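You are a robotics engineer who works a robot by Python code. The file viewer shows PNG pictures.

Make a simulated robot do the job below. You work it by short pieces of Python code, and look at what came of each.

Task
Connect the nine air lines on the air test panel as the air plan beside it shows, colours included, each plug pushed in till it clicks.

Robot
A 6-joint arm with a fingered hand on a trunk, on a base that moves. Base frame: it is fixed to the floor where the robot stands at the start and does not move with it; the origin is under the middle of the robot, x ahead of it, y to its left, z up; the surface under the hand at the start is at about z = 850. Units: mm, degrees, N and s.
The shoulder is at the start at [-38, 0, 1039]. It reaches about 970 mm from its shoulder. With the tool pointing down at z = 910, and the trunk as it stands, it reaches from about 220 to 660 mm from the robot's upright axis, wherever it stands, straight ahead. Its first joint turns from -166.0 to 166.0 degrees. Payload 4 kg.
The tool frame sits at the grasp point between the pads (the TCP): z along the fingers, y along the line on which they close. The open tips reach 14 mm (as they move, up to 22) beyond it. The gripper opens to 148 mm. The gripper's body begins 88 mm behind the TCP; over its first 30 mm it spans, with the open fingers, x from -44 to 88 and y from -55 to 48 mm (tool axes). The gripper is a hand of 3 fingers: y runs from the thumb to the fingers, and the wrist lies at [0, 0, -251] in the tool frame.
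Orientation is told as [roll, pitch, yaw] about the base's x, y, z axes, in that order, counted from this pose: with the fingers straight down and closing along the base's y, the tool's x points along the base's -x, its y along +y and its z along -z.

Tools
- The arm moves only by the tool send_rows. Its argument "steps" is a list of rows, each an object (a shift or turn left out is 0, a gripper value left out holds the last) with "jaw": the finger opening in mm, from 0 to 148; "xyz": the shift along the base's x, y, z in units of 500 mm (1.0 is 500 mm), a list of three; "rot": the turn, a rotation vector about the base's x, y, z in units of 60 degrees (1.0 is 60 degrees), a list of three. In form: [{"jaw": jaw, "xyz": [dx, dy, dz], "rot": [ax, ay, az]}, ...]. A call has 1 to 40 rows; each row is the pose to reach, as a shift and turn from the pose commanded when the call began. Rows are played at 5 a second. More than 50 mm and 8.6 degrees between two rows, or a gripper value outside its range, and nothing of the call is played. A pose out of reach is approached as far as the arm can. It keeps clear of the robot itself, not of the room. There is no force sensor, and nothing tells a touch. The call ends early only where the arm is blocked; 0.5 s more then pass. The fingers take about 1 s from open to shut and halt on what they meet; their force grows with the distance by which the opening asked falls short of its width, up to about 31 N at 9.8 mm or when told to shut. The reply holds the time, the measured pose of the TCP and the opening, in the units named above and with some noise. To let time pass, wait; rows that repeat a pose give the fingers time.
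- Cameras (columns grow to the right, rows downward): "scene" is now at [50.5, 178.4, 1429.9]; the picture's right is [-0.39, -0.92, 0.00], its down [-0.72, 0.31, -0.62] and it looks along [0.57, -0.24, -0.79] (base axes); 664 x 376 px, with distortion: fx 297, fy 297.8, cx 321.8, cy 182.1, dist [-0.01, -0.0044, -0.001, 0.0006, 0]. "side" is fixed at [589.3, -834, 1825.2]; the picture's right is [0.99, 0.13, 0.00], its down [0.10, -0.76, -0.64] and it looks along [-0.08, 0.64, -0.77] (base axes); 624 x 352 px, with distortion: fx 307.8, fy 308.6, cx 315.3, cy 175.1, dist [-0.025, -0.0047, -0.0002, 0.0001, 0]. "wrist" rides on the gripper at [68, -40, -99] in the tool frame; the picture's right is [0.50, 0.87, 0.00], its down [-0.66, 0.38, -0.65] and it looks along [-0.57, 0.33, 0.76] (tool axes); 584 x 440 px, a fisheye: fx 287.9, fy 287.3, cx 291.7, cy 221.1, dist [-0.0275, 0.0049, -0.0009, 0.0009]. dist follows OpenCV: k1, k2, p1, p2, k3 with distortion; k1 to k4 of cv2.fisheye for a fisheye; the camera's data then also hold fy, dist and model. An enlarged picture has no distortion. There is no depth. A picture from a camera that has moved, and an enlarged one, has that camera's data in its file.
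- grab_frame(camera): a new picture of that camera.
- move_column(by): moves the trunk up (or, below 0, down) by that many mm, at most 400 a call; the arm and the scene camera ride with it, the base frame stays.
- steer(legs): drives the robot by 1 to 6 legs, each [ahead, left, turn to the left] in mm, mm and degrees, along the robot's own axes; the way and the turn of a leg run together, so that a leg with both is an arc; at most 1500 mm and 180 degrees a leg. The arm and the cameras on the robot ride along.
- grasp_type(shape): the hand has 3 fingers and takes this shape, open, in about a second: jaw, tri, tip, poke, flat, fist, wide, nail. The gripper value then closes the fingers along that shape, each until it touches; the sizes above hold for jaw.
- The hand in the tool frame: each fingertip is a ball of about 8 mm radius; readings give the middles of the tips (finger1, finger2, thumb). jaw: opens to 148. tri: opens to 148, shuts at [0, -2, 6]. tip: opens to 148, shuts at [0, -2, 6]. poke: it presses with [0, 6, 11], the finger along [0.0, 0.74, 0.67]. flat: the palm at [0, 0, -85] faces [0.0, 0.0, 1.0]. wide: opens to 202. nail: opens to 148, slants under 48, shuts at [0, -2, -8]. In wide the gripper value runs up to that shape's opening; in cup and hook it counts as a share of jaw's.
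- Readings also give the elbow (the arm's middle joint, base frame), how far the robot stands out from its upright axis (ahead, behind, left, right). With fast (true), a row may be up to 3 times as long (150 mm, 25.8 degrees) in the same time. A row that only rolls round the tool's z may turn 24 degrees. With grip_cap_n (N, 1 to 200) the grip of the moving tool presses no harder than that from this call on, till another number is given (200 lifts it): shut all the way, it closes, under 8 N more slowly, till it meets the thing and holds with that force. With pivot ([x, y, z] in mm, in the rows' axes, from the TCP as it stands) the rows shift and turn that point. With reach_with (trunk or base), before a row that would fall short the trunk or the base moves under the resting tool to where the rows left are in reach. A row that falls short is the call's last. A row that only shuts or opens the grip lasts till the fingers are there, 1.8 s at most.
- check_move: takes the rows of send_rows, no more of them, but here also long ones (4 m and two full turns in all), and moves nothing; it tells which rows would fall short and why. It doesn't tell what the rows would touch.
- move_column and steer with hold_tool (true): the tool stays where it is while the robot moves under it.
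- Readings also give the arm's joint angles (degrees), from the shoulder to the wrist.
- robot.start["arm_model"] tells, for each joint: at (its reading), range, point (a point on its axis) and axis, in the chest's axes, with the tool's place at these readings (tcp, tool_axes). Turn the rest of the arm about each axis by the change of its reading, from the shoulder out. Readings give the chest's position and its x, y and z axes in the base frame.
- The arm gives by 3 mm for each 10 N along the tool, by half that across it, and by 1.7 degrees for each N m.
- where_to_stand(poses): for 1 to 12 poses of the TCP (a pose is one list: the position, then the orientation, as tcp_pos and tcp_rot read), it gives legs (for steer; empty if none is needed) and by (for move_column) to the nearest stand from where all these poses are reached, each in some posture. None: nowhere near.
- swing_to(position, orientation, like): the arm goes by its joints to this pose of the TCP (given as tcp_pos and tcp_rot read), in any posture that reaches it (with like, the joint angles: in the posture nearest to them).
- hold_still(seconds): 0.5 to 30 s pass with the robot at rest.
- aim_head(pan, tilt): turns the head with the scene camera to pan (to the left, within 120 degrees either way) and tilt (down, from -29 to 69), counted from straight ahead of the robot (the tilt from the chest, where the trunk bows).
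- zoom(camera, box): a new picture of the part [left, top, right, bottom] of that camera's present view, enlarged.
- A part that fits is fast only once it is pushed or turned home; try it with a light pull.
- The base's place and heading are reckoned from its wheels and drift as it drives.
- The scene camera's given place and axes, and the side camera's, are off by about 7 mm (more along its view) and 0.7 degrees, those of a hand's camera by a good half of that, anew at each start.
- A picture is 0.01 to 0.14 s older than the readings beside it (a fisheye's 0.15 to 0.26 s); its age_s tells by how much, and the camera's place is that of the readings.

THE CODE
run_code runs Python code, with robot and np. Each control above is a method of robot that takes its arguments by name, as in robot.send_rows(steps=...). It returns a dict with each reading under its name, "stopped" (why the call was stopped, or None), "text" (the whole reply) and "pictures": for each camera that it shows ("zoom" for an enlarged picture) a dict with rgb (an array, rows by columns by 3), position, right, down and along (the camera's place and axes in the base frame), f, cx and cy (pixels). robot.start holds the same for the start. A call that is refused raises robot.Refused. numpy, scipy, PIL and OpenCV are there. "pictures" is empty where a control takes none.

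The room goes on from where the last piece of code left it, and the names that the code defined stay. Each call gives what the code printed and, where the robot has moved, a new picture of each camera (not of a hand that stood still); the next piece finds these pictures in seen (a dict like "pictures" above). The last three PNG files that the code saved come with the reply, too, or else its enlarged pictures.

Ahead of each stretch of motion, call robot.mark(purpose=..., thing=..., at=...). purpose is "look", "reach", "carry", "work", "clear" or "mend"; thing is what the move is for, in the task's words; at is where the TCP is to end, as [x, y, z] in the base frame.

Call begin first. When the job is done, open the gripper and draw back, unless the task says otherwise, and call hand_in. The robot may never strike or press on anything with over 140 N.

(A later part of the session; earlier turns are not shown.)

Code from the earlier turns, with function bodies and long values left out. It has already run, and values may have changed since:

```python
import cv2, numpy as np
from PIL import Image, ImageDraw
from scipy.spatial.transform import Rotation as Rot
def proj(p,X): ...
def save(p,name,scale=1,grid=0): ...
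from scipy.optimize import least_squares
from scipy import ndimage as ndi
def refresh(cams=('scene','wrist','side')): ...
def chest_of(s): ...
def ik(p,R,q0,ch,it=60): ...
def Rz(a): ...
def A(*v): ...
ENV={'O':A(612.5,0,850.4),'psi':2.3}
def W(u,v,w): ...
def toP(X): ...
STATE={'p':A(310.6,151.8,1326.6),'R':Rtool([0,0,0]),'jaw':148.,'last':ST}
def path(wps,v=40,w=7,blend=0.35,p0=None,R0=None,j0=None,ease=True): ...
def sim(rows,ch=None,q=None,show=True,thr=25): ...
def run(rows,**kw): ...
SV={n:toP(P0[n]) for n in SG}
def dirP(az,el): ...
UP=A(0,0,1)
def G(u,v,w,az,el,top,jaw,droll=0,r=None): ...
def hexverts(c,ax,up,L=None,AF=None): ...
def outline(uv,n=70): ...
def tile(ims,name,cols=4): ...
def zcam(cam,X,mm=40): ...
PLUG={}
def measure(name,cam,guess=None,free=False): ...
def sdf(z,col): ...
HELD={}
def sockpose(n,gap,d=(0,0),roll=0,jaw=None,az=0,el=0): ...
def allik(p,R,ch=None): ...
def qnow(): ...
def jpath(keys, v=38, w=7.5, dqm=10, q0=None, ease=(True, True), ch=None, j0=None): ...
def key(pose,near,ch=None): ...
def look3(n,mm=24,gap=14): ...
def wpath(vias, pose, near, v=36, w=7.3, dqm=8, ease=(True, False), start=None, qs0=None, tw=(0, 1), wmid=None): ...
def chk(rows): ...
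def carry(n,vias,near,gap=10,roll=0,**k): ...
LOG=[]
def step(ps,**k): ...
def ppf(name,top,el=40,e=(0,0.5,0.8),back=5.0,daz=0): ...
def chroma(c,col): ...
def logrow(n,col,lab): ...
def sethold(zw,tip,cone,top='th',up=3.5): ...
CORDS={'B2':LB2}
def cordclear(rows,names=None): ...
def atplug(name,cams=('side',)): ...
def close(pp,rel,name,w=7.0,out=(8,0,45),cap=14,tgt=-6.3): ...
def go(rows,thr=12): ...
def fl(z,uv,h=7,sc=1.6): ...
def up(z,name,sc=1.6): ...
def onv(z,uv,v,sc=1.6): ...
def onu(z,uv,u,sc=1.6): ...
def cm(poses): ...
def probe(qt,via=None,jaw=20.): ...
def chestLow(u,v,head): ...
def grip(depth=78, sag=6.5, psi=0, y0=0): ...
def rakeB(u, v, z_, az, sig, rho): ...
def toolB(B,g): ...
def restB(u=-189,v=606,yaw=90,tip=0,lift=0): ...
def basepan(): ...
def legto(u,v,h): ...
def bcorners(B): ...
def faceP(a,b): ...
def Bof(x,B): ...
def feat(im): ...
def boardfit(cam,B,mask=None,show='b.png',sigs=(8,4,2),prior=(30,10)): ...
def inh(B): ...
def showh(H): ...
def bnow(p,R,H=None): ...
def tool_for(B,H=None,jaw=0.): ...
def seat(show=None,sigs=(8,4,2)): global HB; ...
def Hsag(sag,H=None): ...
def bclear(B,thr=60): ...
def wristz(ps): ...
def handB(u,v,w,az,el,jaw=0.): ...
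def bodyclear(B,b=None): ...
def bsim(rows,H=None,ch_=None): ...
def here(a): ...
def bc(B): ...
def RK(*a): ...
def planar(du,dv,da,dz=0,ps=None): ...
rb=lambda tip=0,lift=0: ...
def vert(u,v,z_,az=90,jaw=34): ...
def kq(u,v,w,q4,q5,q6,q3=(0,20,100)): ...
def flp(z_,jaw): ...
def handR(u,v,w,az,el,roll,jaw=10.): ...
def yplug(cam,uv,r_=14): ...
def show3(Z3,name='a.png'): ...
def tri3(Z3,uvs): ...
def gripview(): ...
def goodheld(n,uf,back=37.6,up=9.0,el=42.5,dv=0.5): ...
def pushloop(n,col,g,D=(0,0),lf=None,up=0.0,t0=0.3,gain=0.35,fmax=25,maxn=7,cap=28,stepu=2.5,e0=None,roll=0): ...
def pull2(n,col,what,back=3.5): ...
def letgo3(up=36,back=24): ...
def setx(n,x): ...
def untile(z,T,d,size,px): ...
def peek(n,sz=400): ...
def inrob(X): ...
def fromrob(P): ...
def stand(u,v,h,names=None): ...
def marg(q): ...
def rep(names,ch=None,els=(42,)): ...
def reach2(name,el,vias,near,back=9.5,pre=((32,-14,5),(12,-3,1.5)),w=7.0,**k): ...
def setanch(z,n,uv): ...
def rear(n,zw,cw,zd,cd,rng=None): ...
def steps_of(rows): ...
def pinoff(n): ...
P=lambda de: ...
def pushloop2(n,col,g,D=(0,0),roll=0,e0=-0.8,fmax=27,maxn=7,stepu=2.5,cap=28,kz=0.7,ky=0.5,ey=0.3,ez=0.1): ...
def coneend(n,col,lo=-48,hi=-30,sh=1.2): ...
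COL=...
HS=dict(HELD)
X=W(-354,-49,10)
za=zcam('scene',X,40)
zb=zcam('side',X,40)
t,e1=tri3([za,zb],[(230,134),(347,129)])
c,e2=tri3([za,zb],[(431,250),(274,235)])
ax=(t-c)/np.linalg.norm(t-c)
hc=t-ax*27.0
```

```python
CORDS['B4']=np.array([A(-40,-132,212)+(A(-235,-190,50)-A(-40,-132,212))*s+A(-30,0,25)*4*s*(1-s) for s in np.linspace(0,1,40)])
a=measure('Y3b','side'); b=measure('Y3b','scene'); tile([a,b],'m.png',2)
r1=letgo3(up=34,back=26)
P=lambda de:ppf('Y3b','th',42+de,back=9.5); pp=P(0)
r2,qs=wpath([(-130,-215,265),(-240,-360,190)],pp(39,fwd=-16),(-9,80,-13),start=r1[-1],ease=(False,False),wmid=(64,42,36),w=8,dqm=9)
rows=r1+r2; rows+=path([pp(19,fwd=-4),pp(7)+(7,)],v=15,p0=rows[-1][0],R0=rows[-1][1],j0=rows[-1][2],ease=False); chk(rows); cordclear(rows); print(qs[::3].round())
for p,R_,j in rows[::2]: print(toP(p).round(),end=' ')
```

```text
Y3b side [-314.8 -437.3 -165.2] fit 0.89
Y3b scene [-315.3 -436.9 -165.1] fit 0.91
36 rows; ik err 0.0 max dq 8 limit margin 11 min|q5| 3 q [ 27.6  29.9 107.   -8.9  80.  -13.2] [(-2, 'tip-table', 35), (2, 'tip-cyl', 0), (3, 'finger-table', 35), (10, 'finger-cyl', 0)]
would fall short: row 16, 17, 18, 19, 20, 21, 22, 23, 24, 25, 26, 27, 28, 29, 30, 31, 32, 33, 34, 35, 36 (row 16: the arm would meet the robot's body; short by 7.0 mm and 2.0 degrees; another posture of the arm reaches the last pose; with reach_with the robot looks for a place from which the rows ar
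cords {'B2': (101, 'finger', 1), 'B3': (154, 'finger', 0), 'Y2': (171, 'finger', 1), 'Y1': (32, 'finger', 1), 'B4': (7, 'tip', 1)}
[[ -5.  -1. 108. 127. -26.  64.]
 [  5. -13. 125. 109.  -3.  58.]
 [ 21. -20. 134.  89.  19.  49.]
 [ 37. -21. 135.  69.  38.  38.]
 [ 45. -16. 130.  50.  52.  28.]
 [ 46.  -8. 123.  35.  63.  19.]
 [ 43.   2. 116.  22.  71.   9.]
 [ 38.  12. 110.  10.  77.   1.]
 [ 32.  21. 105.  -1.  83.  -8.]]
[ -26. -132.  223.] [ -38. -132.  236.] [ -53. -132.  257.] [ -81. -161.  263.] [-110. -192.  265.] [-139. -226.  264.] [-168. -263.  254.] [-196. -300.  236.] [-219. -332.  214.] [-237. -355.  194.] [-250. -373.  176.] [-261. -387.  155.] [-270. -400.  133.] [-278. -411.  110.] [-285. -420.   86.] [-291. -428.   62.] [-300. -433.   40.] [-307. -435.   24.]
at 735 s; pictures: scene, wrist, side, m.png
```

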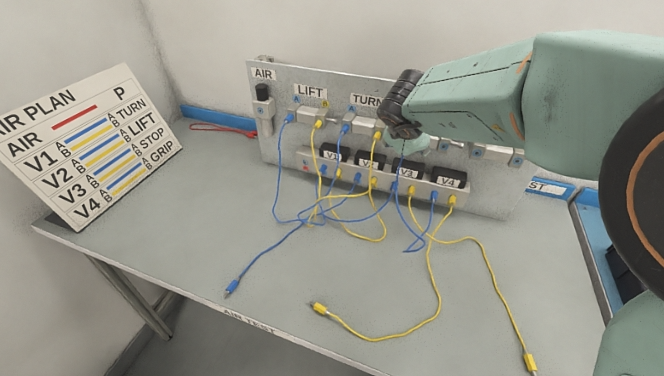

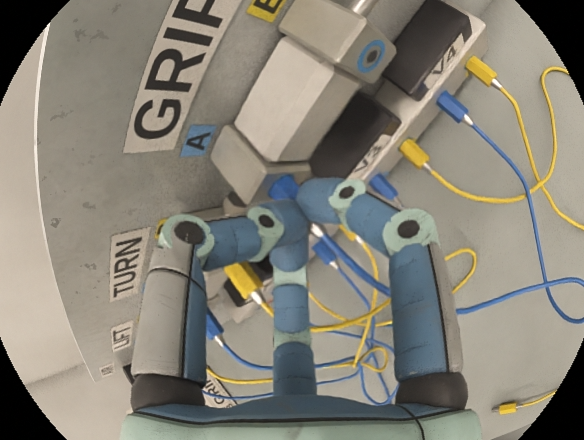

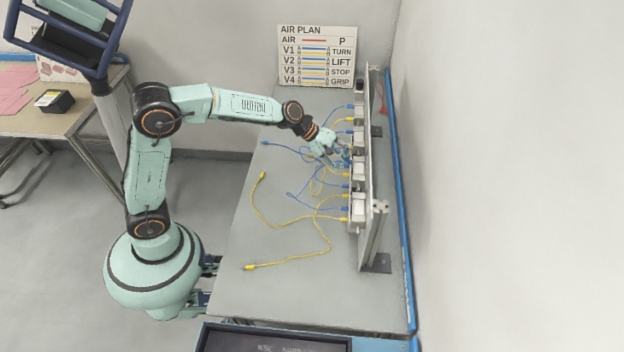

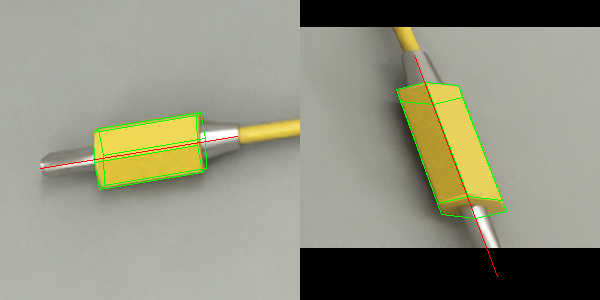

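```python
ch=chest_of(STATE['last']); q0=ik(r1[-1][0],r1[-1][1],qnow(),ch)[0]; k1=key(pp(39,fwd=-16),(-9,80,-13)); print(q0.round(),k1[0].round())
r2,qs=jpath([(A(17,-2,113,70,35,36),27),k1],q0=q0,j0=26,ease=(False,False),w=8,dqm=9)
rows=r1+r2; rows+=path([pp(19,fwd=-4),pp(7)+(7,)],v=15,p0=rows[-1][0],R0=rows[-1][1],j0=rows[-1][2],ease=False); chk(rows); cordclear(rows[7:]); print(qs[::3].round()); sim(rows[6:],q=qs[1],thr=40)
for p,R_,j in rows[::2]: print(toP(p).round(),end=' ')
```

```text
[ -7.   3. 101. 132. -33.  66.] [ 27.  28. 103.  -9.  86. -14.]
36 rows; ik err 0.0 max dq 7 limit margin 29 min|q5| 0 q [ 27.6  29.9 107.   -8.9  80.  -13.2] [(-2, 'tip-table', 35), (2, 'tip-cyl', 0), (3, 'finger-table', 35), (10, 'finger-cyl', 0)]
every row is in reach
cords {'B2': (147, 'tip', 8), 'B3': (198, 'tip', 13), 'Y2': (215, 'tip', 8), 'Y1': (82, 'finger', 0), 'B4': (19, 'tip', 13)}
[[ -4.   2. 103. 127. -26.  64.]
 [  3.  -1. 108. 111.  -6.  57.]
 [ 10.  -2. 111.  96.  11.  49.]
 [ 15.  -2. 113.  80.  26.  41.]
 [ 18.  -2. 113.  65.  39.  33.]
 [ 21.   1. 112.  49.  51.  24.]
 [ 24.   6. 111.  33.  62.  14.]
 [ 26.  14. 109.  18.  72.   4.]
 [ 27.  22. 106.   2.  81.  -7.]]
30 rows; ik err 0.0 max dq 7 limit margin 29 min|q5| 0 q [ 27.6  29.9 107.   -8.9  80.  -13.2] [(-2, 'tip-table', 29), (3, 'finger-table', 29), (33, 'tip-cyl', 0), (37, 'tip-plate', 2)]
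[ -26. -132.  223.] [ -38. -132.  236.] [ -53. -132.  257.] [ -25. -147.  284.] [ -16. -152.  298.] [ -22. -151.  298.] [ -38. -148.  288.] [ -62. -147.  270.] [ -91. -151.  251.] [-123. -163.  223.] [-155. -186.  187.] [-188. -219.  149.] [-220. -260.  115.] [-249. -307.   88.] [-273. -357.   68.] [-289. -407.   55.] [-300. -433.   40.] [-307. -435.   24.]
at 735 s; pictures: scene, wrist, side
```

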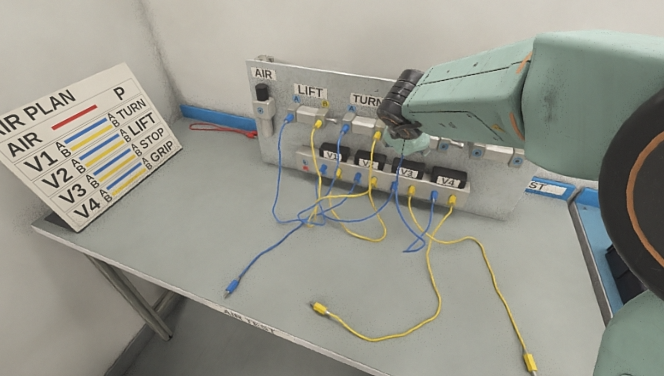

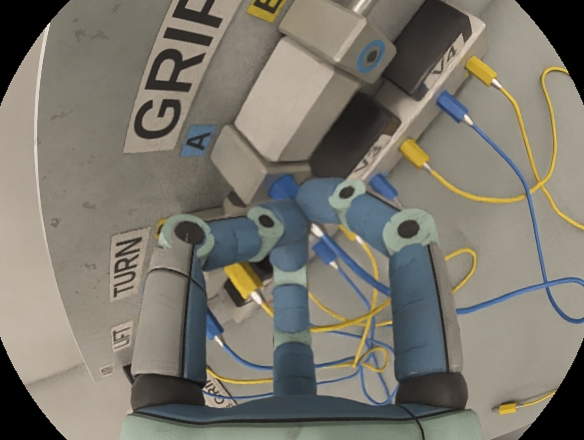

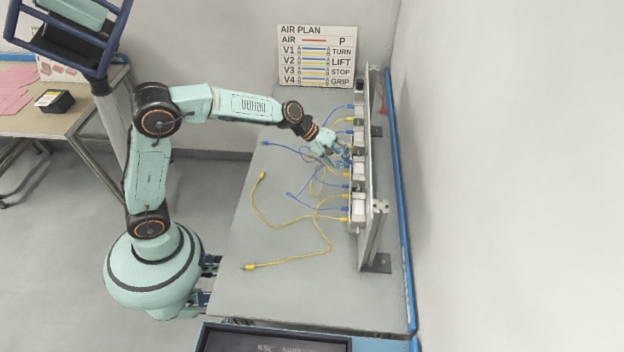

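```python
r2,qs=wpath([(-85,-215,250),(-125,-315,190),(-220,-395,115)],pp(39,fwd=-16),(-9,80,-13),start=r1[-1],ease=(False,False),wmid=(64,36,36),w=8,dqm=9)
rows=r1+r2; rows+=path([pp(19,fwd=-4),pp(7)+(7,)],v=15,p0=rows[-1][0],R0=rows[-1][1],j0=rows[-1][2],ease=False); chk(rows); cordclear(rows[5:]); print(qs[::3].round()); sim(rows[6:],q=qs[1],thr=45)
for p,R_,j in rows[::2]: print(toP(p).round(),end=' ')
```

```text
36 rows; ik err 0.0 max dq 7 limit margin 19 min|q5| 2 q [ 27.6  29.9 107.   -8.9  80.  -13.2] [(-2, 'tip-table', 35), (2, 'tip-cyl', 0), (3, 'finger-table', 35), (10, 'finger-cyl', 0)]
every row is in reach
cords {'B2': (137, 'finger', 0), 'B3': (191, 'tip', 0), 'Y2': (206, 'finger', 0), 'Y1': (69, 'finger', 0), 'B4': (26, 'tip', 0)}
[[ -5.  -0. 108. 126. -26.  64.]
 [  7.  -9. 123. 107.  -5.  57.]
 [ 22. -10. 128.  87.  15.  48.]
 [ 35.  -6. 127.  68.  33.  38.]
 [ 41.  -2. 122.  50.  47.  28.]
 [ 43.   3. 116.  35.  58.  19.]
 [ 41.   9. 111.  22.  67.   9.]
 [ 37.  16. 107.  10.  75.   0.]
 [ 31.  23. 104.  -2.  82.  -8.]]
30 rows; ik err 0.0 max dq 7 limit margin 19 min|q5| 2 q [ 27.6  29.9 107.   -8.9  80.  -13.2] [(-2, 'tip-table', 29), (3, 'finger-table', 29), (45, 'hand-table', 29)]
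[ -26. -132.  223.] [ -38. -132.  236.] [ -53. -132.  257.] [ -68. -172.  255.] [ -84. -212.  250.] [ -98. -252.  236.] [-112. -289.  210.] [-128. -319.  187.] [-149. -343.  168.] [-173. -363.  150.] [-196. -380.  133.] [-217. -393.  118.] [-235. -404.  102.] [-253. -414.   87.] [-270. -422.   72.] [-286. -429.   57.] [-300. -433.   40.] [-307. -435.   24.]
at 735 s; pictures: scene, wrist, side
```

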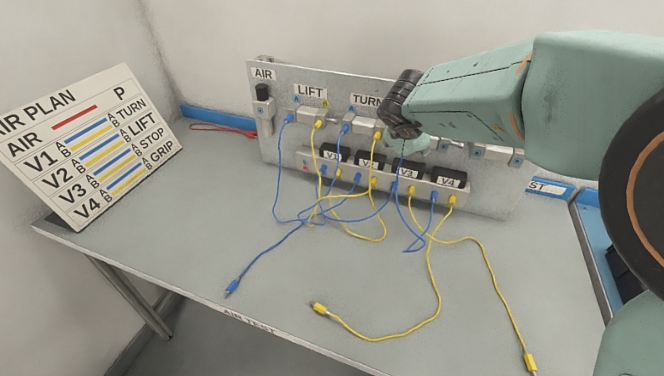

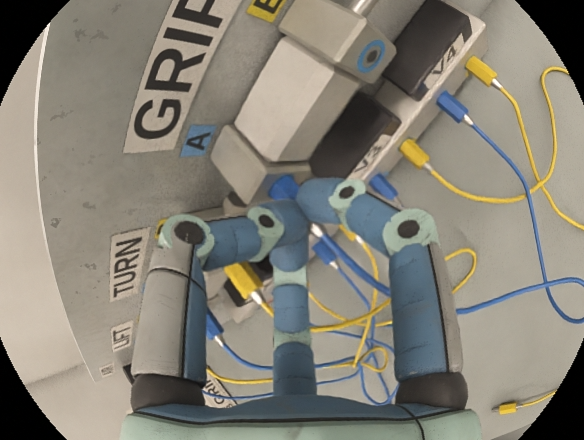

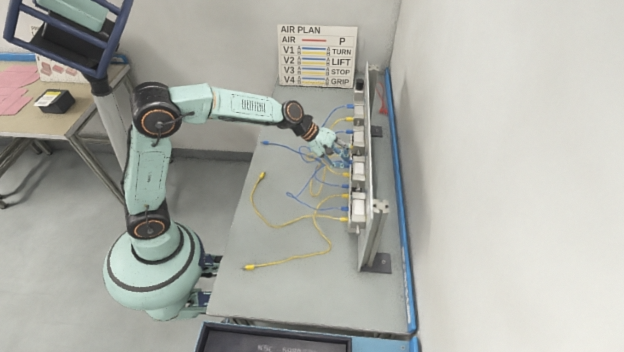

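```python
robot.mark(purpose='clear',thing='blue plug in GRIP A',at=r1[-1][0].tolist()); run(r1,grip_cap_n=8)
rows=rows[len(r1):]
robot.mark(purpose='reach',thing='yellow air line plug for STOP B',at=rows[-1][0].tolist())
run(rows,grip_cap_n=8); rel=atplug('Y3b'); z=zcam('wrist',W(PLUG['Y3b'][0],PLUG['Y3b'][1],7),38); save(z,'a.png'); print(coneend('GA','b'))
```

```text
t 736.2 stopped None tcp [570.5, -122.4, 1112.0] [-46.1, -0.1, 93.3] err [-0.  -0.5  3. ] [ 0.1 -0.1  0.1] open 25.4
t 742.7 stopped None tcp [331.5, -439.1, 871.8] [-48.0, -0.2, -72.0] err [-0.4  0.5  1.6] [-0.2 -0.1 -0.1] open 25.5
Y3b wrist [-313.6 -435.8 -165.5] fit 0.86
tips mid [-8.5 -0.5  7.6] wrist fit [-1.9 -0.6] -> tips rel. plug [-6.6  0.1] daz -0.4
(np.float64(-35.75), np.float64(1.2), np.float64(13.6))
at 743 s; pictures: scene, wrist, side, m.png, a.png
```

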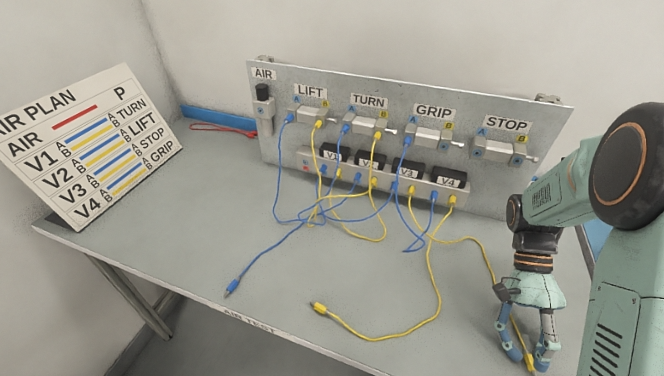

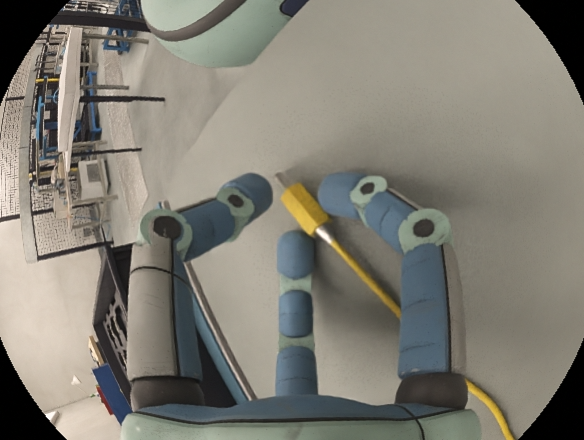

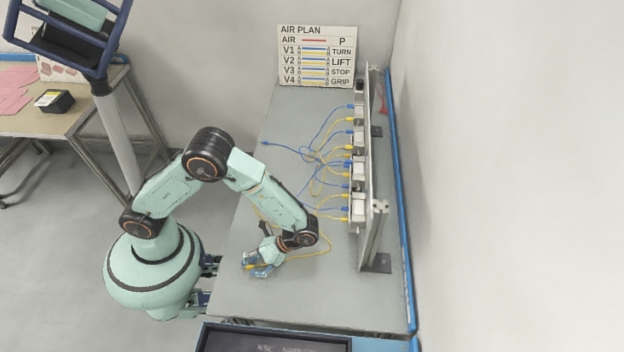

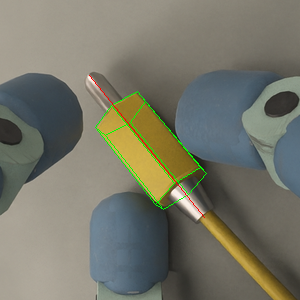

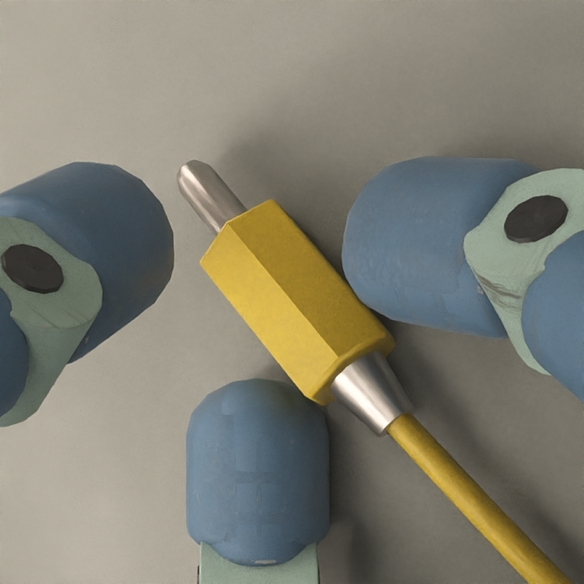

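```python
robot.mark(purpose='carry',thing='yellow air line plug to STOP B',at=sockpose('SB',10)[0].tolist())
close(pp,rel,'Y3b',w=5.4,out=(-8,6,48),tgt=-8.8); zw=gripview()
```

```text
t 753.4 stopped None tcp [336.0, -437.9, 867.5] [-48.0, -0.2, -71.9] err [-0.   0.3  1.3] [-0.2 -0.1  0. ] open 16.8
[[10.7, 4.0, 3.1], [-10.7, 4.1, 3.9], [0.7, -9.6, 3.2]]
t 755.1 stopped None tcp [345.6, -440.7, 915.4] [-48.0, -0.1, -71.9] err [0.1 0.7 1.2] [-0.1 -0.   0. ] open 16.8
[[10.9, 3.6, 2.7], [-10.7, 2.1, 2.7], [-0.1, -7.9, 0.3]]
at 755 s; pictures: scene, wrist, side, a.png, b.png
```

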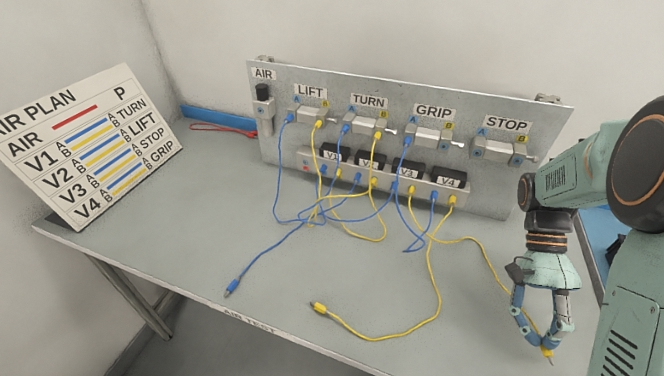

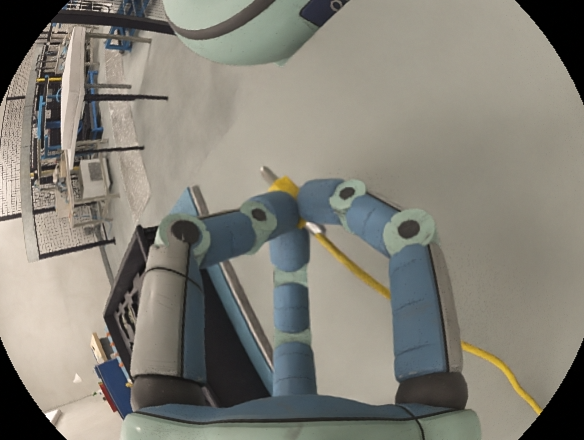

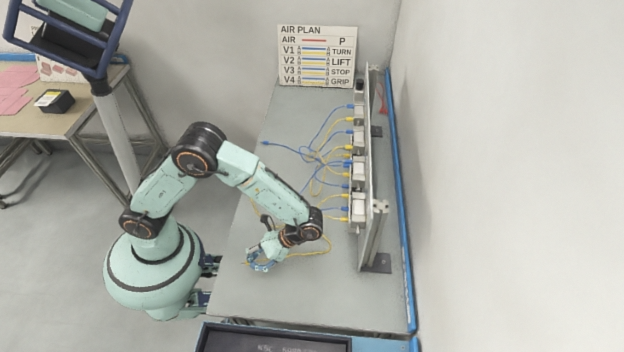

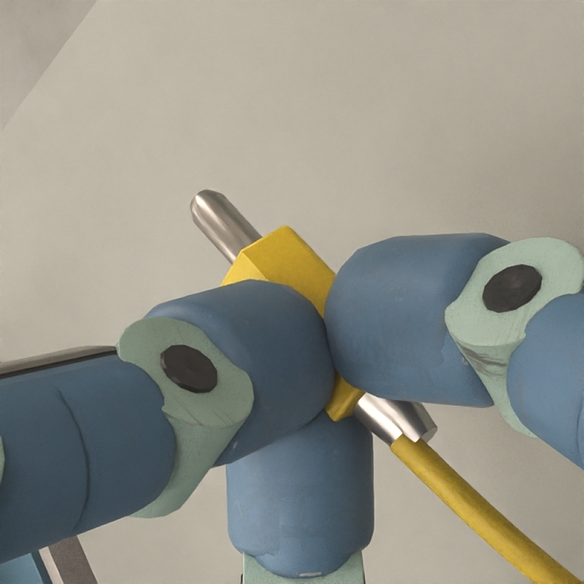

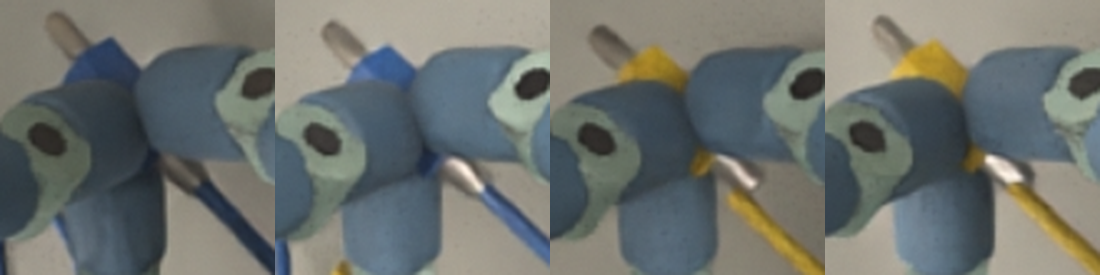

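```python
sethold(zw,(199,197),(421,447),up=3); print('pitch',np.degrees(np.arccos(HELD['ax'][2])))
ROLL=-15
print([q.round() for q in allik(*sockpose('SB',10,roll=ROLL)[:2])]); mid=G(-220,-470,150,-85,55,'th',8); print([q.round() for q in allik(*mid[:2])])
rows=carry('SB',[(-250,-470,115),(-170,-460,180),(-105,-400,218)],(-40,20,-145),roll=ROLL,wmid=(-42,52,-72)); cordclear(rows); sim(rows,thr=45)
print()
for p,R,j in rows[::3]:
    a=Rz(-ENV['psi'])@R@HELD['ax']; print(np.degrees([np.arctan2(a[1],a[0]),-np.arcsin(a[2])]).round(),end=' ')
```

```text
tip [ -0.8 -20.6  32.6] cone [ 0.4 14.3 -3.5] pitch above tool z 44.0 yaw -1.4
{'tip': array([ -0.8, -21.8,  31.3]), 'ax': array([-0. , -0.7,  0.7]), 'top': 'th'}
pitch 47.038221687675396
[array([  17.,   -1.,  114.,  -48.,   22., -136.]), array([ 17.,  -1., 114., 132., -22.,  44.])]
[array([ 21.,  -1., 120., -38.,  58., -67.]), array([ 21.,  -1., 120., 142., -58., 113.])]
27 rows; ik err 0.0 max dq 6 limit margin 27 min|q5| 22 q [  17.5   -0.9  113.8  -48.6   22.2 -135.4] []
every row is in reach
[[  28.   25.  104.  -11.   85.  -17.]
 [  20.   -1.  119.  -42.   53.  -70.]
 [  17.   -6.  118.  -49.   23. -134.]]
[-328. -454.   61.] [-311. -475.   74.] [-291. -492.   88.] [-268. -502.  102.] [-241. -505.  118.] [-211. -504.  136.] [-178. -499.  155.] [-146. -489.  173.] [-118. -469.  188.] [ -92. -442.  200.] [ -69. -412.  210.] [ -49. -380.  217.] [ -26. -363.  215.] [ -10. -363.  213.] cords {'B2': (317, 'hand', 26), 'B3': (322, 'finger', 26), 'Y2': (389, 'hand', 26), 'Y1': (246, 'hand', 26), 'B4': (165, 'finger', 24)}
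27 rows; ik err 0.0 max dq 6 limit margin 27 min|q5| 22 q [  17.5   -0.9  113.8  -48.6   22.2 -135.4] [(26, 'tip-cyl', 26), (27, 'finger-cyl', 26)]

[-160.   -4.] [-140.    3.] [-119.    6.] [-97.   7.] [-75.   7.] [-54.   5.] [-33.   2.] [-13.   0.] [ 0. -0.]
at 755 s; pictures: scene, wrist, side
```

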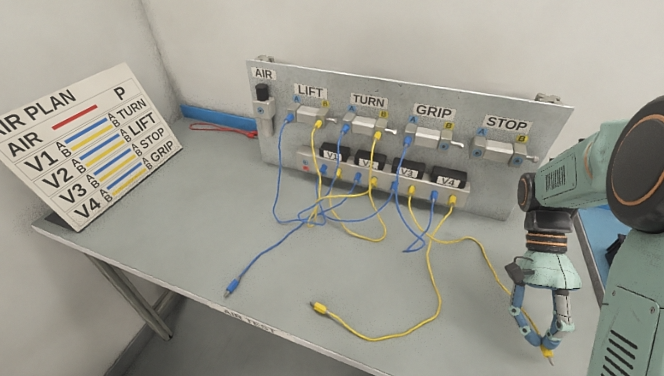

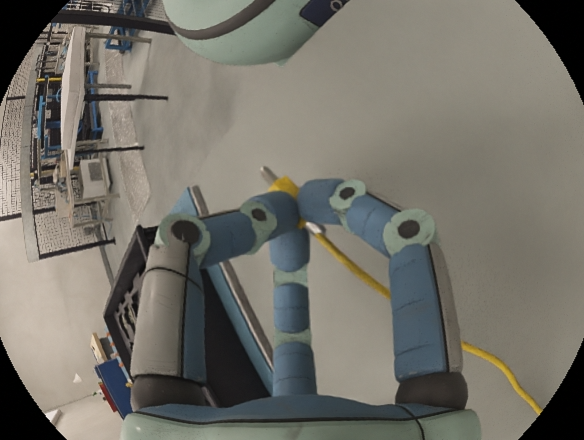

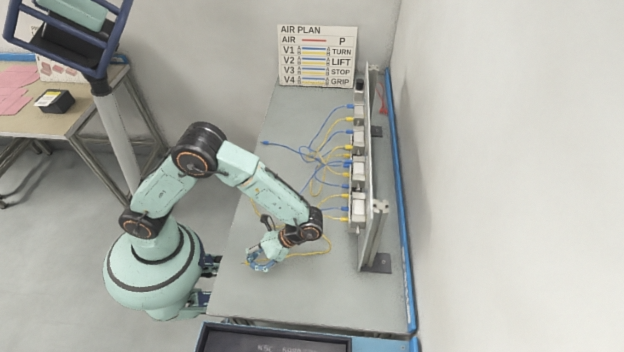

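```python
go(rows); print(qnow()); zw,zs,zd=look3('SB'); save(zw,'a.png'); save(zs,'b.png'); save(zd,'c.png')
```

```text
t 760.9 stopped None tcp [588.5, -350.0, 1073.5] [-43.5, 16.5, 91.8] err [-0.4 -0.2  1.3] [-0.  -0.1  0. ] open 16.9
[  17.6   -1.3  114.2  -48.6   22.  -135.4]
at 761 s; pictures: scene, wrist, side, a.png, b.png, c.png
```

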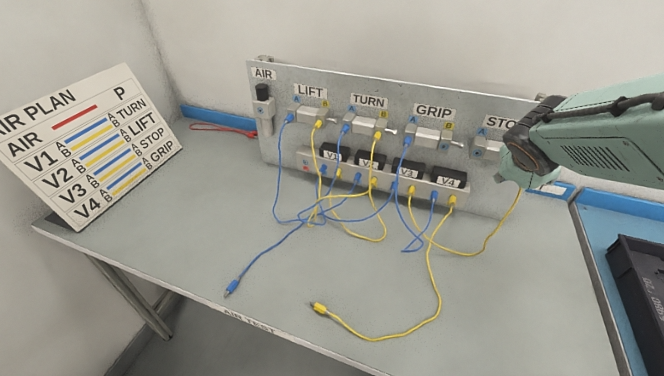

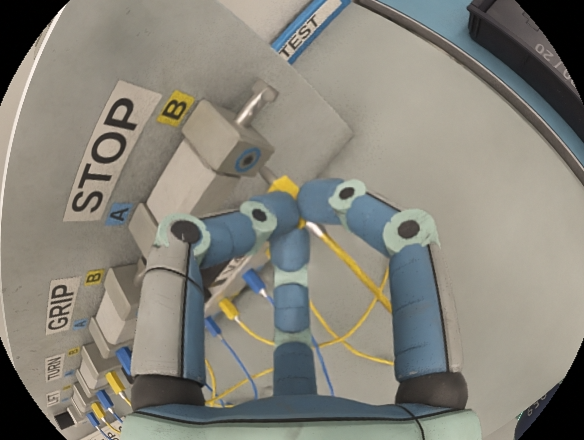

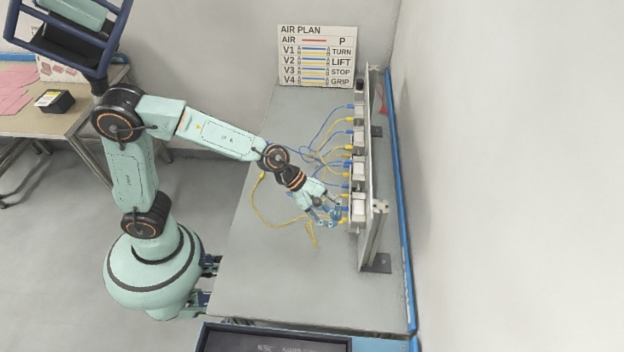

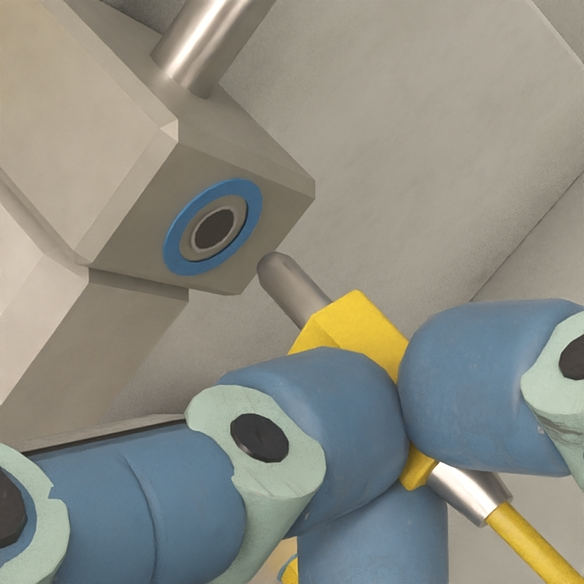

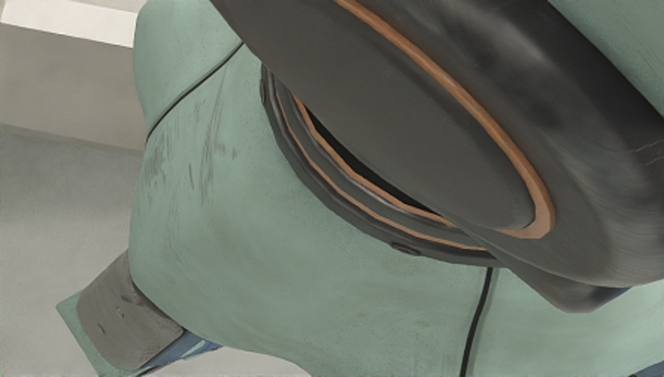

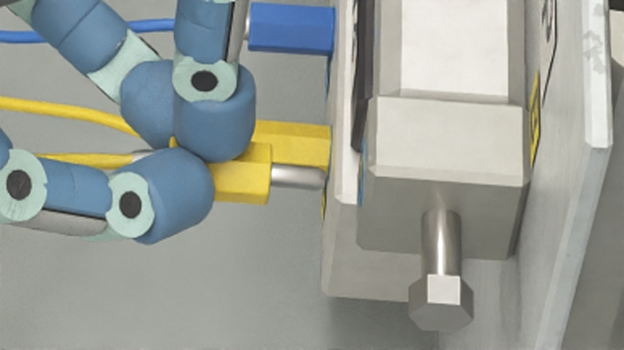

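```python
SIDE0=(1.3,0.8)
x=align2('SB','y',zw,(265,260),(498,514),None,None,None,zd,(327,180),(132,162))
```

```text
wrist ring shift [ 1.7 -1.4  0.6] dia 17.5
side tilt 0.8 q 1.0
tip rel. socket [-9.5 -2.  -1.2] az -0.8 el 0.0; side shift 1.3 0.1 wrist range 4.0 res 0.8 | model [-12.5  -0.7   0.8] 0.1 -0.2
at 761 s; pictures: al.png
```

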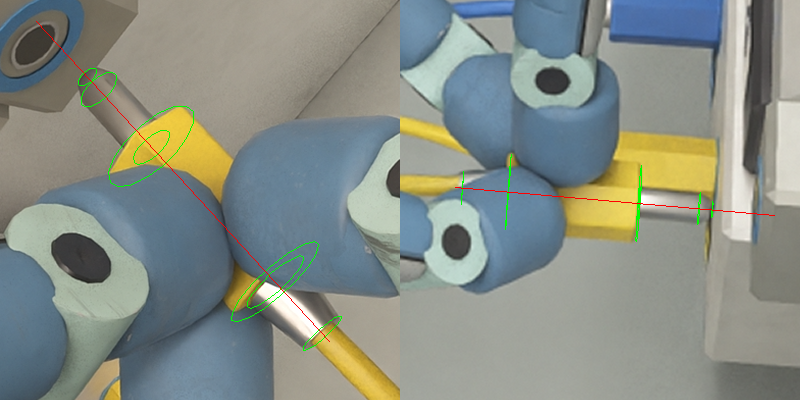

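```python
robot.mark(purpose='work',thing='push the yellow plug into STOP B',at=sockpose('SB',-15,roll=ROLL)[0].tolist())
rows=path([sockpose('SB',3,jaw=8,roll=ROLL)],v=5,w=3); sim(rows); run(rows); zw,zs,zd=look3('SB'); save(zw,'a.png'); save(zd,'c.png')
```

```text
2 rows; ik err 0.0 max dq 2 limit margin 33 min|q5| 21 q [  18.1   -0.3  112.7  -45.1   21.2 -139.1] [(19, 'tip-cyl', 1), (21, 'finger-cyl', 1)]
t 761.7 stopped None tcp [594.3, -348.3, 1074.2] [-43.4, 16.1, 92.4] err [-1.  -0.2  0.7] [-0.4 -0.  -0.1] open 16.9
at 762 s; pictures: scene, wrist, side, a.png, c.png
```

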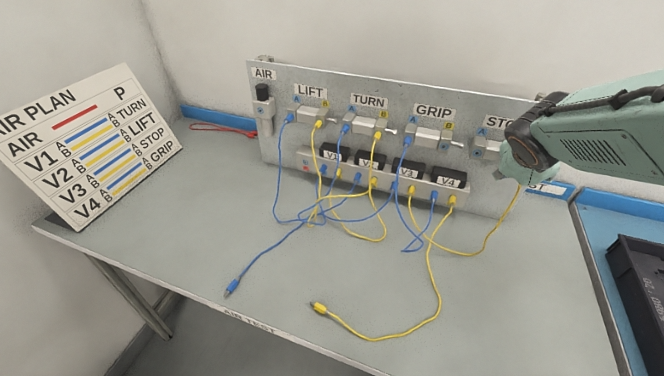

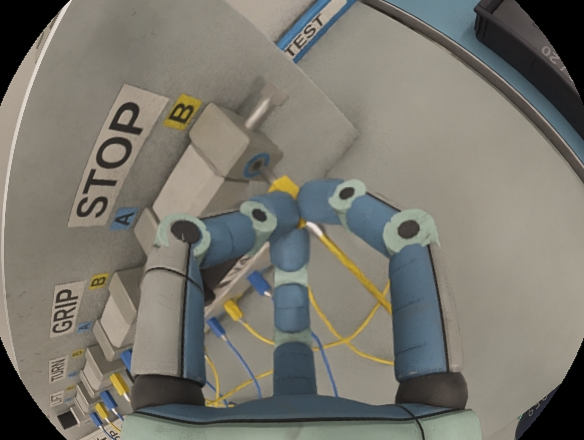

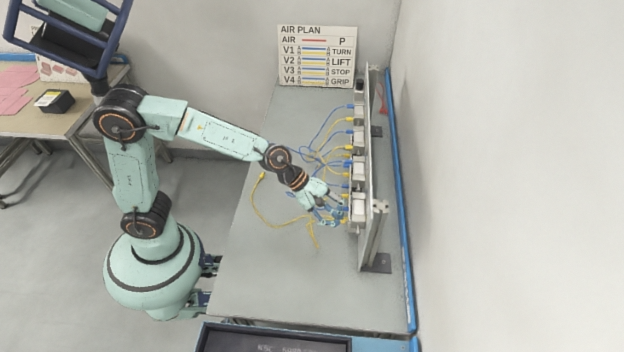

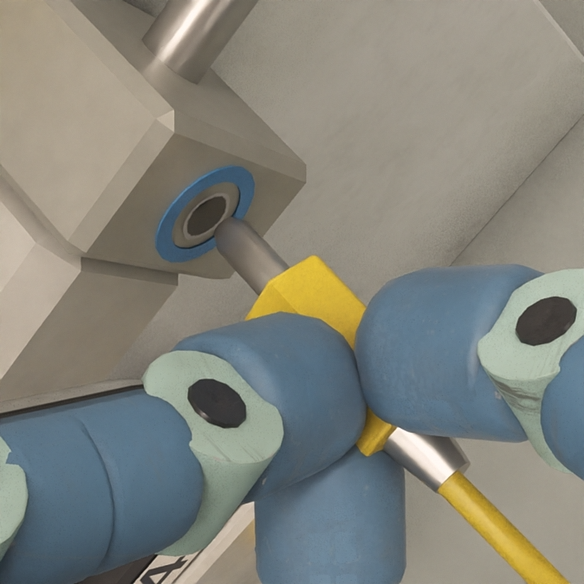

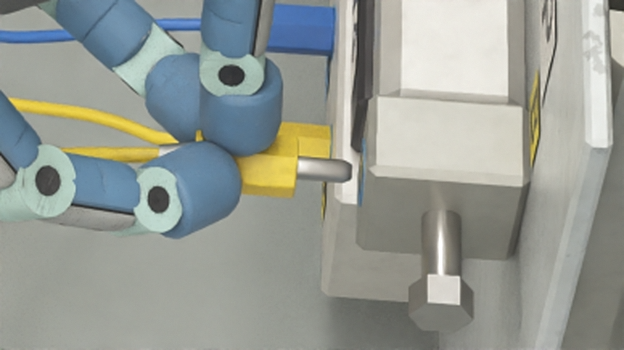

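```python
setanch(zw,'SB',(205.5,213.5)); x=align2('SB','y',zw,(223,225),(453,477),None,None,None,zd,(352,172),(158,154),upd=False); print(pinoff('SB'))
```

```text
[ 1.3 -0.8  0.5]
wrist no ring: stored shift
side tilt 0.3 q 1.0
tip rel. socket [-3.  -0.6 -0.7] az -0.3 el 0.3; side shift 2.2 0.2 wrist range 3.0 res 2.0 | model [-4.7 -1.3  0.3] -0.1 0.1
[-38.4   0.9   2.3]
at 762 s; pictures: al.png
```

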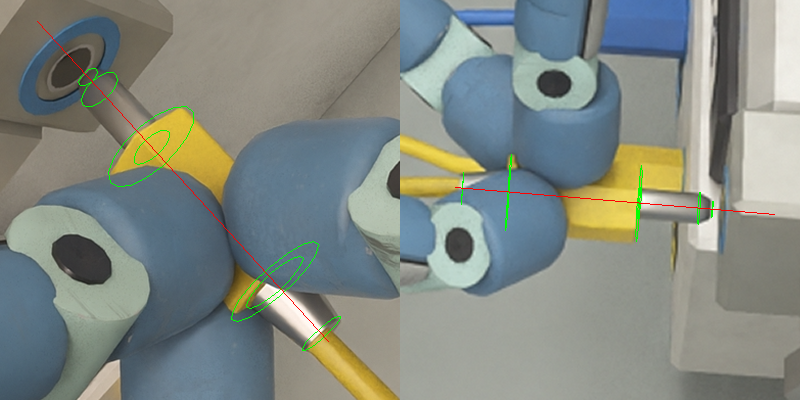

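```python
setx('SB',(-3.0,-0.5,-0.7,0,0))
rows=path([sockpose('SB',1.5,jaw=8,roll=ROLL),sockpose('SB',-8.5,jaw=8,roll=ROLL)],v=3.5,blend=0.2); sim(rows)
run(rows); z=logrow('SB','y',-8.5); refresh(('wrist',)); print(pinoff('SB'))
if LOG[-1][3]>-11:
    ok,g,D=pushloop2('SB','y',-8.5,D=(0,0.8),roll=ROLL); print(ok,g,D,coneend('SB','y'))
save(dict(rgb=LOG[-1][5]),'a.png')
```

```text
5 rows; ik err 0.0 max dq 1 limit margin 31 min|q5| 21 q [  18.3    1.2  110.5  -43.8   21.6 -140.7] [(8, 'tip-cyl', 4), (11, 'finger-cyl', 4)]
t 763.0 stopped None tcp [606.1, -346.7, 1075.9] [-43.2, 16.0, 92.4] err [-0.6  0.2  1.7] [-0.3  0.2 -0.2] open 16.6
  -8.5 cmd [-29.3   4.    9.2] err [-0.6  0.3  1.7] hex  -7.76 ( 0.4) rear-up   2.9 deg (edge -5.7 q 1.0) [ 3.6  2.7 -7.9]
[-27.    2.3   4.3]
 -11.0 cmd [-26.8   3.5   9.7] err [-1.9  0.1  2. ] hex  -7.04 ( 0.4) rear-up   1.7 deg (edge -5.9 q 1.0) [ 5.2  2.7 -4.5]
 -13.5 cmd [-24.3   3.3   9.5] err [-3.2 -0.3  0.5] hex  -6.19 ( 0.4) rear-up   1.5 deg (edge -6.0 q 1.0) [ 5.2  4.1 -4.5]
 -16.0 cmd [-21.8   2.8   9.7] err [-3.7  0.1  0.4] hex  -4.93 ( 0.2) rear-up  -0.1 deg (edge -6.4 q 1.0) [ 5.2  4.1 -3.3]
 -18.5 cmd [-19.3   2.7   9.9] err [-3.4  0.1 -0.5] hex  -2.68 ( 0.3) rear-up   0.5 deg (edge -6.4 q 1.0) [ 5.2  4.1 -2.2]
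 -21.0 cmd [-16.8   2.6   9.5] err [-4.1  0.7  0.7] hex  -1.32 ( 0.1) rear-up  -0.1 deg (edge -6.3 q 1.0) [ 5.2  4.1 -2.2]
True -21.0 [-1.4  0.3] (np.float64(-36.44), np.float64(1.7), np.float64(17.4))
at 766 s; pictures: scene, wrist, side, a.png
```

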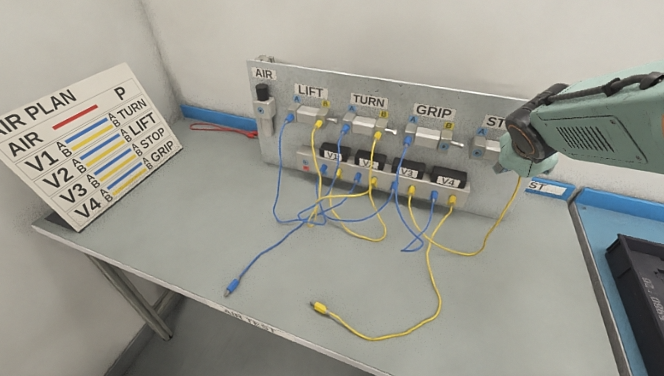

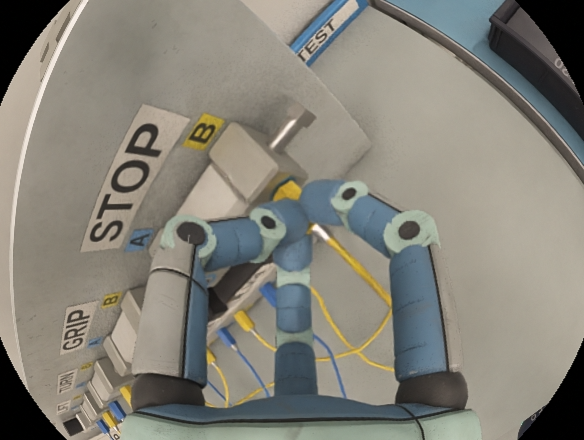

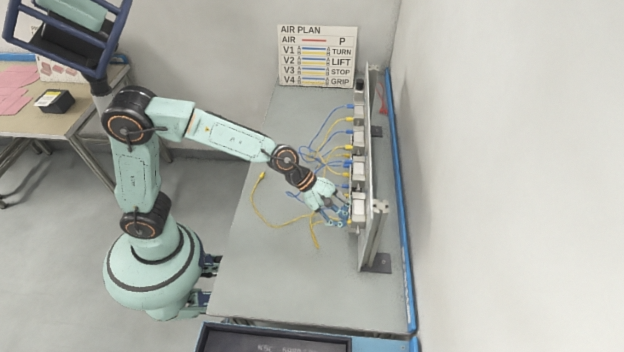

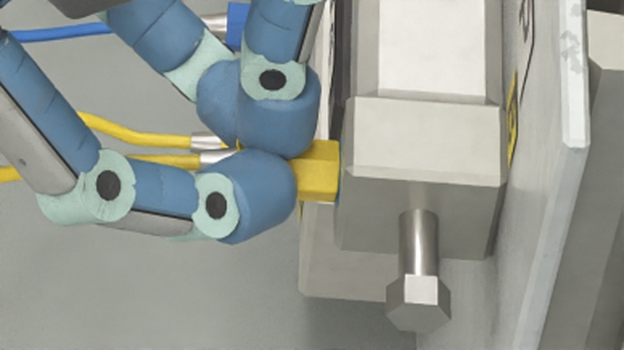

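```python
step(sockpose('SB',-23.2,(-1.2,0.7),jaw=2,roll=ROLL),grip_cap_n=28); z=logrow('SB','y',-23.2); print(coneend('SB','y')); save(z,'a.png')
```

```text
-23.2 cmd [-14.6   2.8   9.9] err [-5.9  0.5  0.5] hex  -1.13 ( 0.1) rear-up  -1.0 deg (edge -6.3 q 1.0) [ 5.2  4.1 -2.2]
(np.float64(-36.02), np.float64(1.7), np.float64(17.3))
at 766 s; pictures: scene, wrist, side, a.png
```

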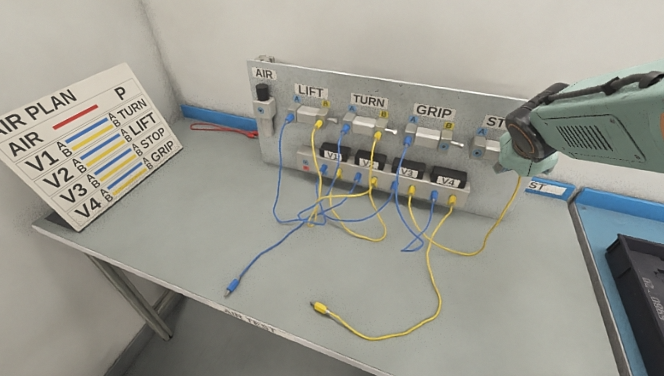

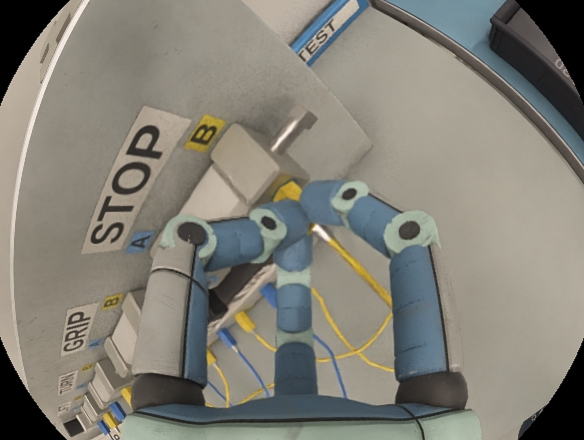

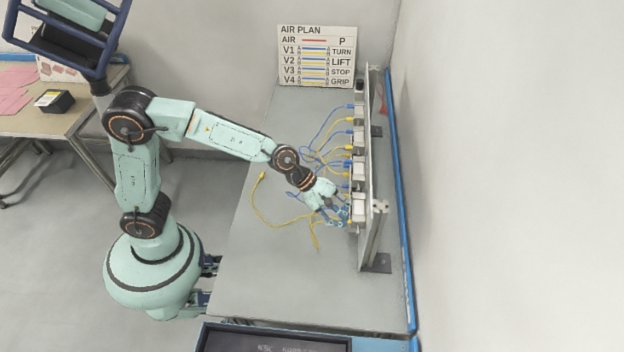

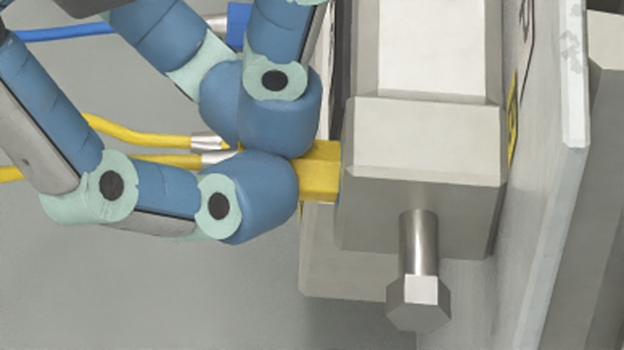

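```python
z=pull2('SB','y','the yellow plug in STOP B'); print(coneend('SB','y')); refresh()
X=W(-354,-49,10); za=zcam('scene',X,40); zb=zcam('side',X,40); save(za,'a.png'); save(zb,'b.png')
z3=zcam('scene',W(-170,-200,60),240); save(z3,'c.png')
```

```text
t 767.2 stopped None tcp [613.5, -347.6, 1074.6] [-43.7, 15.8, 92.7] err [ 1.4  1.1 -0.1] [-0.1 -0.3  0.2] open 17.0
  pull cmd [-24.1   1.8   9.7] err [ 1.5  1.1 -0.1] hex  -1.14 ( 0.1) rear-up  -0.2 deg (edge -6.3 q 1.0) [ 2.8  1.5 -4.1]
(np.float64(-36.0), np.float64(1.2), np.float64(17.8))
at 767 s; pictures: scene, wrist, side, a.png, b.png, c.png
```

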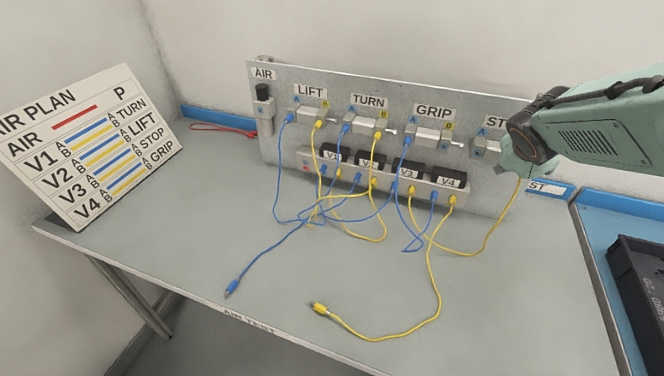

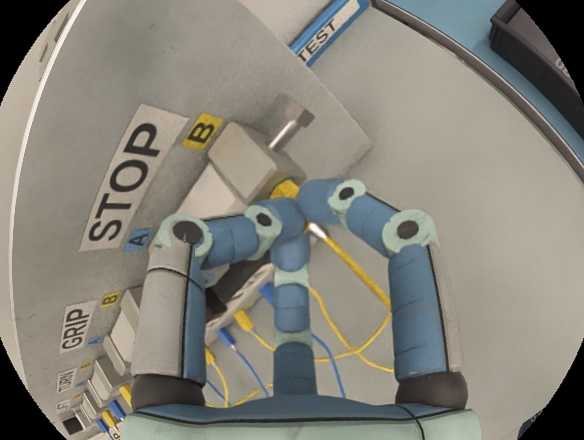

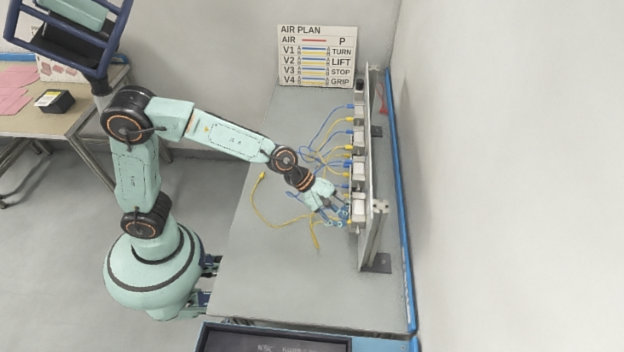

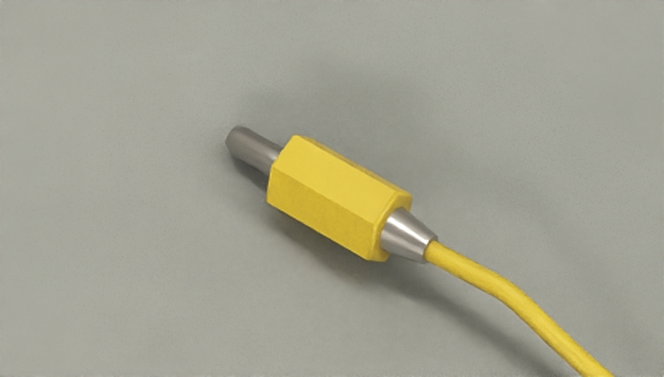

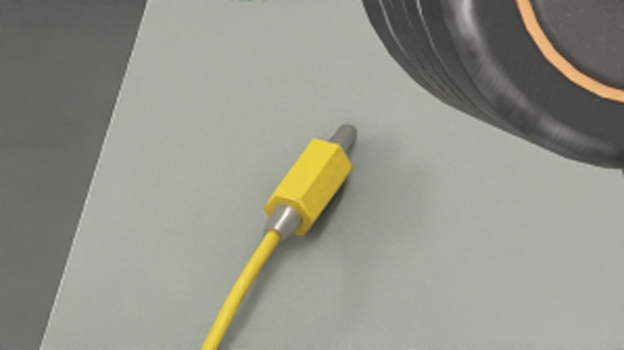

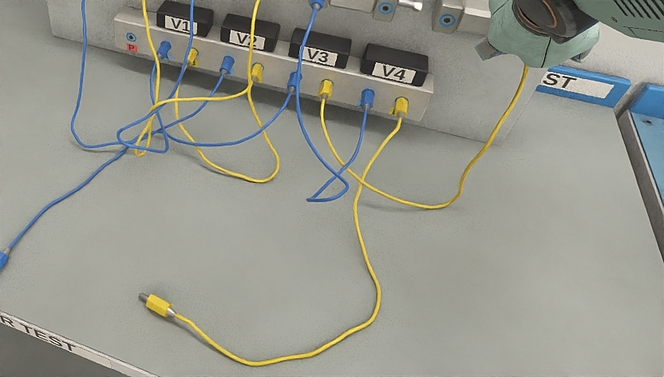

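```python
def fit6(zs_,col,x0):
    Ds=[sdf(z,col)[1] for z in zs_]
    def model(x):
        ax=dirP(x[3],x[4]); up=Rot.from_rotvec(ax*np.radians(x[5])).apply(UP); return hexverts(W(*x[:3]),ax,up)
    def rs(x):
        out=[]
        for k,(z,D) in enumerate(zip(zs_,Ds)):
            s=z['f']/((W(*x[:3])-z['position'])@z['along']); o=outline(proj(z,model(x)))+(x[6:8]*s if k==1 else 0); out.append(ndi.map_coordinates(D,[o[:,1],o[:,0]],order=1,mode='nearest')/s)
        return np.r_[np.concatenate(out),x[6:8]*0.3]
    res_=[]
    for ro in(-20,0,20):
        so=least_squares(rs,np.r_[x0,ro,0,0],loss='cauchy',f_scale=0.35,x_scale=[1,1,1,3,3,8,1,1],jac=lambda x:np.stack([(rs(x+e)-rs(x-e))/(2*e.sum()) for e in np.diag([.15,.15,.15,.5,.5,2,.15,.15])],1)); res_.append((so.cost,so.x)); print(round(so.cost,2),so.x.round(1))
    x=min(res_,key=lambda r:r[0])[1]; V=model(x); ims=[]
    for k,z in enumerate(zs_):
        s=z['f']/((W(*x[:3])-z['position'])@z['along']); uv=proj(z,V)+(x[6:8]*s if k==1 else 0); c=uv.mean(0); h=130; sc=500/(2*h)
        im=Image.fromarray(z['rgb']).transform((500,500),Image.EXTENT,(c[0]-h+.5,c[1]-h+.5,c[0]+h+.5,c[1]+h+.5),Image.BICUBIC); dr=ImageDraw.Draw(im); P_=(uv-c+h)*sc
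        for i in range(6):
            dr.line([tuple(P_[i]),tuple(P_[(i+1)%6])],fill='lime'); dr.line([tuple(P_[6+i]),tuple(P_[6+(i+1)%6])],fill='red')
        ims.append(im)
    tile(ims,'a.png',2); return x
x6=fit6([za,zb],'y',[-354.4,-50.3,8.4,77.4,9])
```

```text
4.63 [-354.1  -49.7    6.2   76.8   10.    -2.    -0.2   -1.2]
4.63 [-354.1  -49.7    6.2   76.8   10.    -2.    -0.2   -1.2]
9.4 [-354.9  -50.     7.8   76.9   10.6   15.8    0.4   -0.5]
at 767 s; pictures: a.png
```

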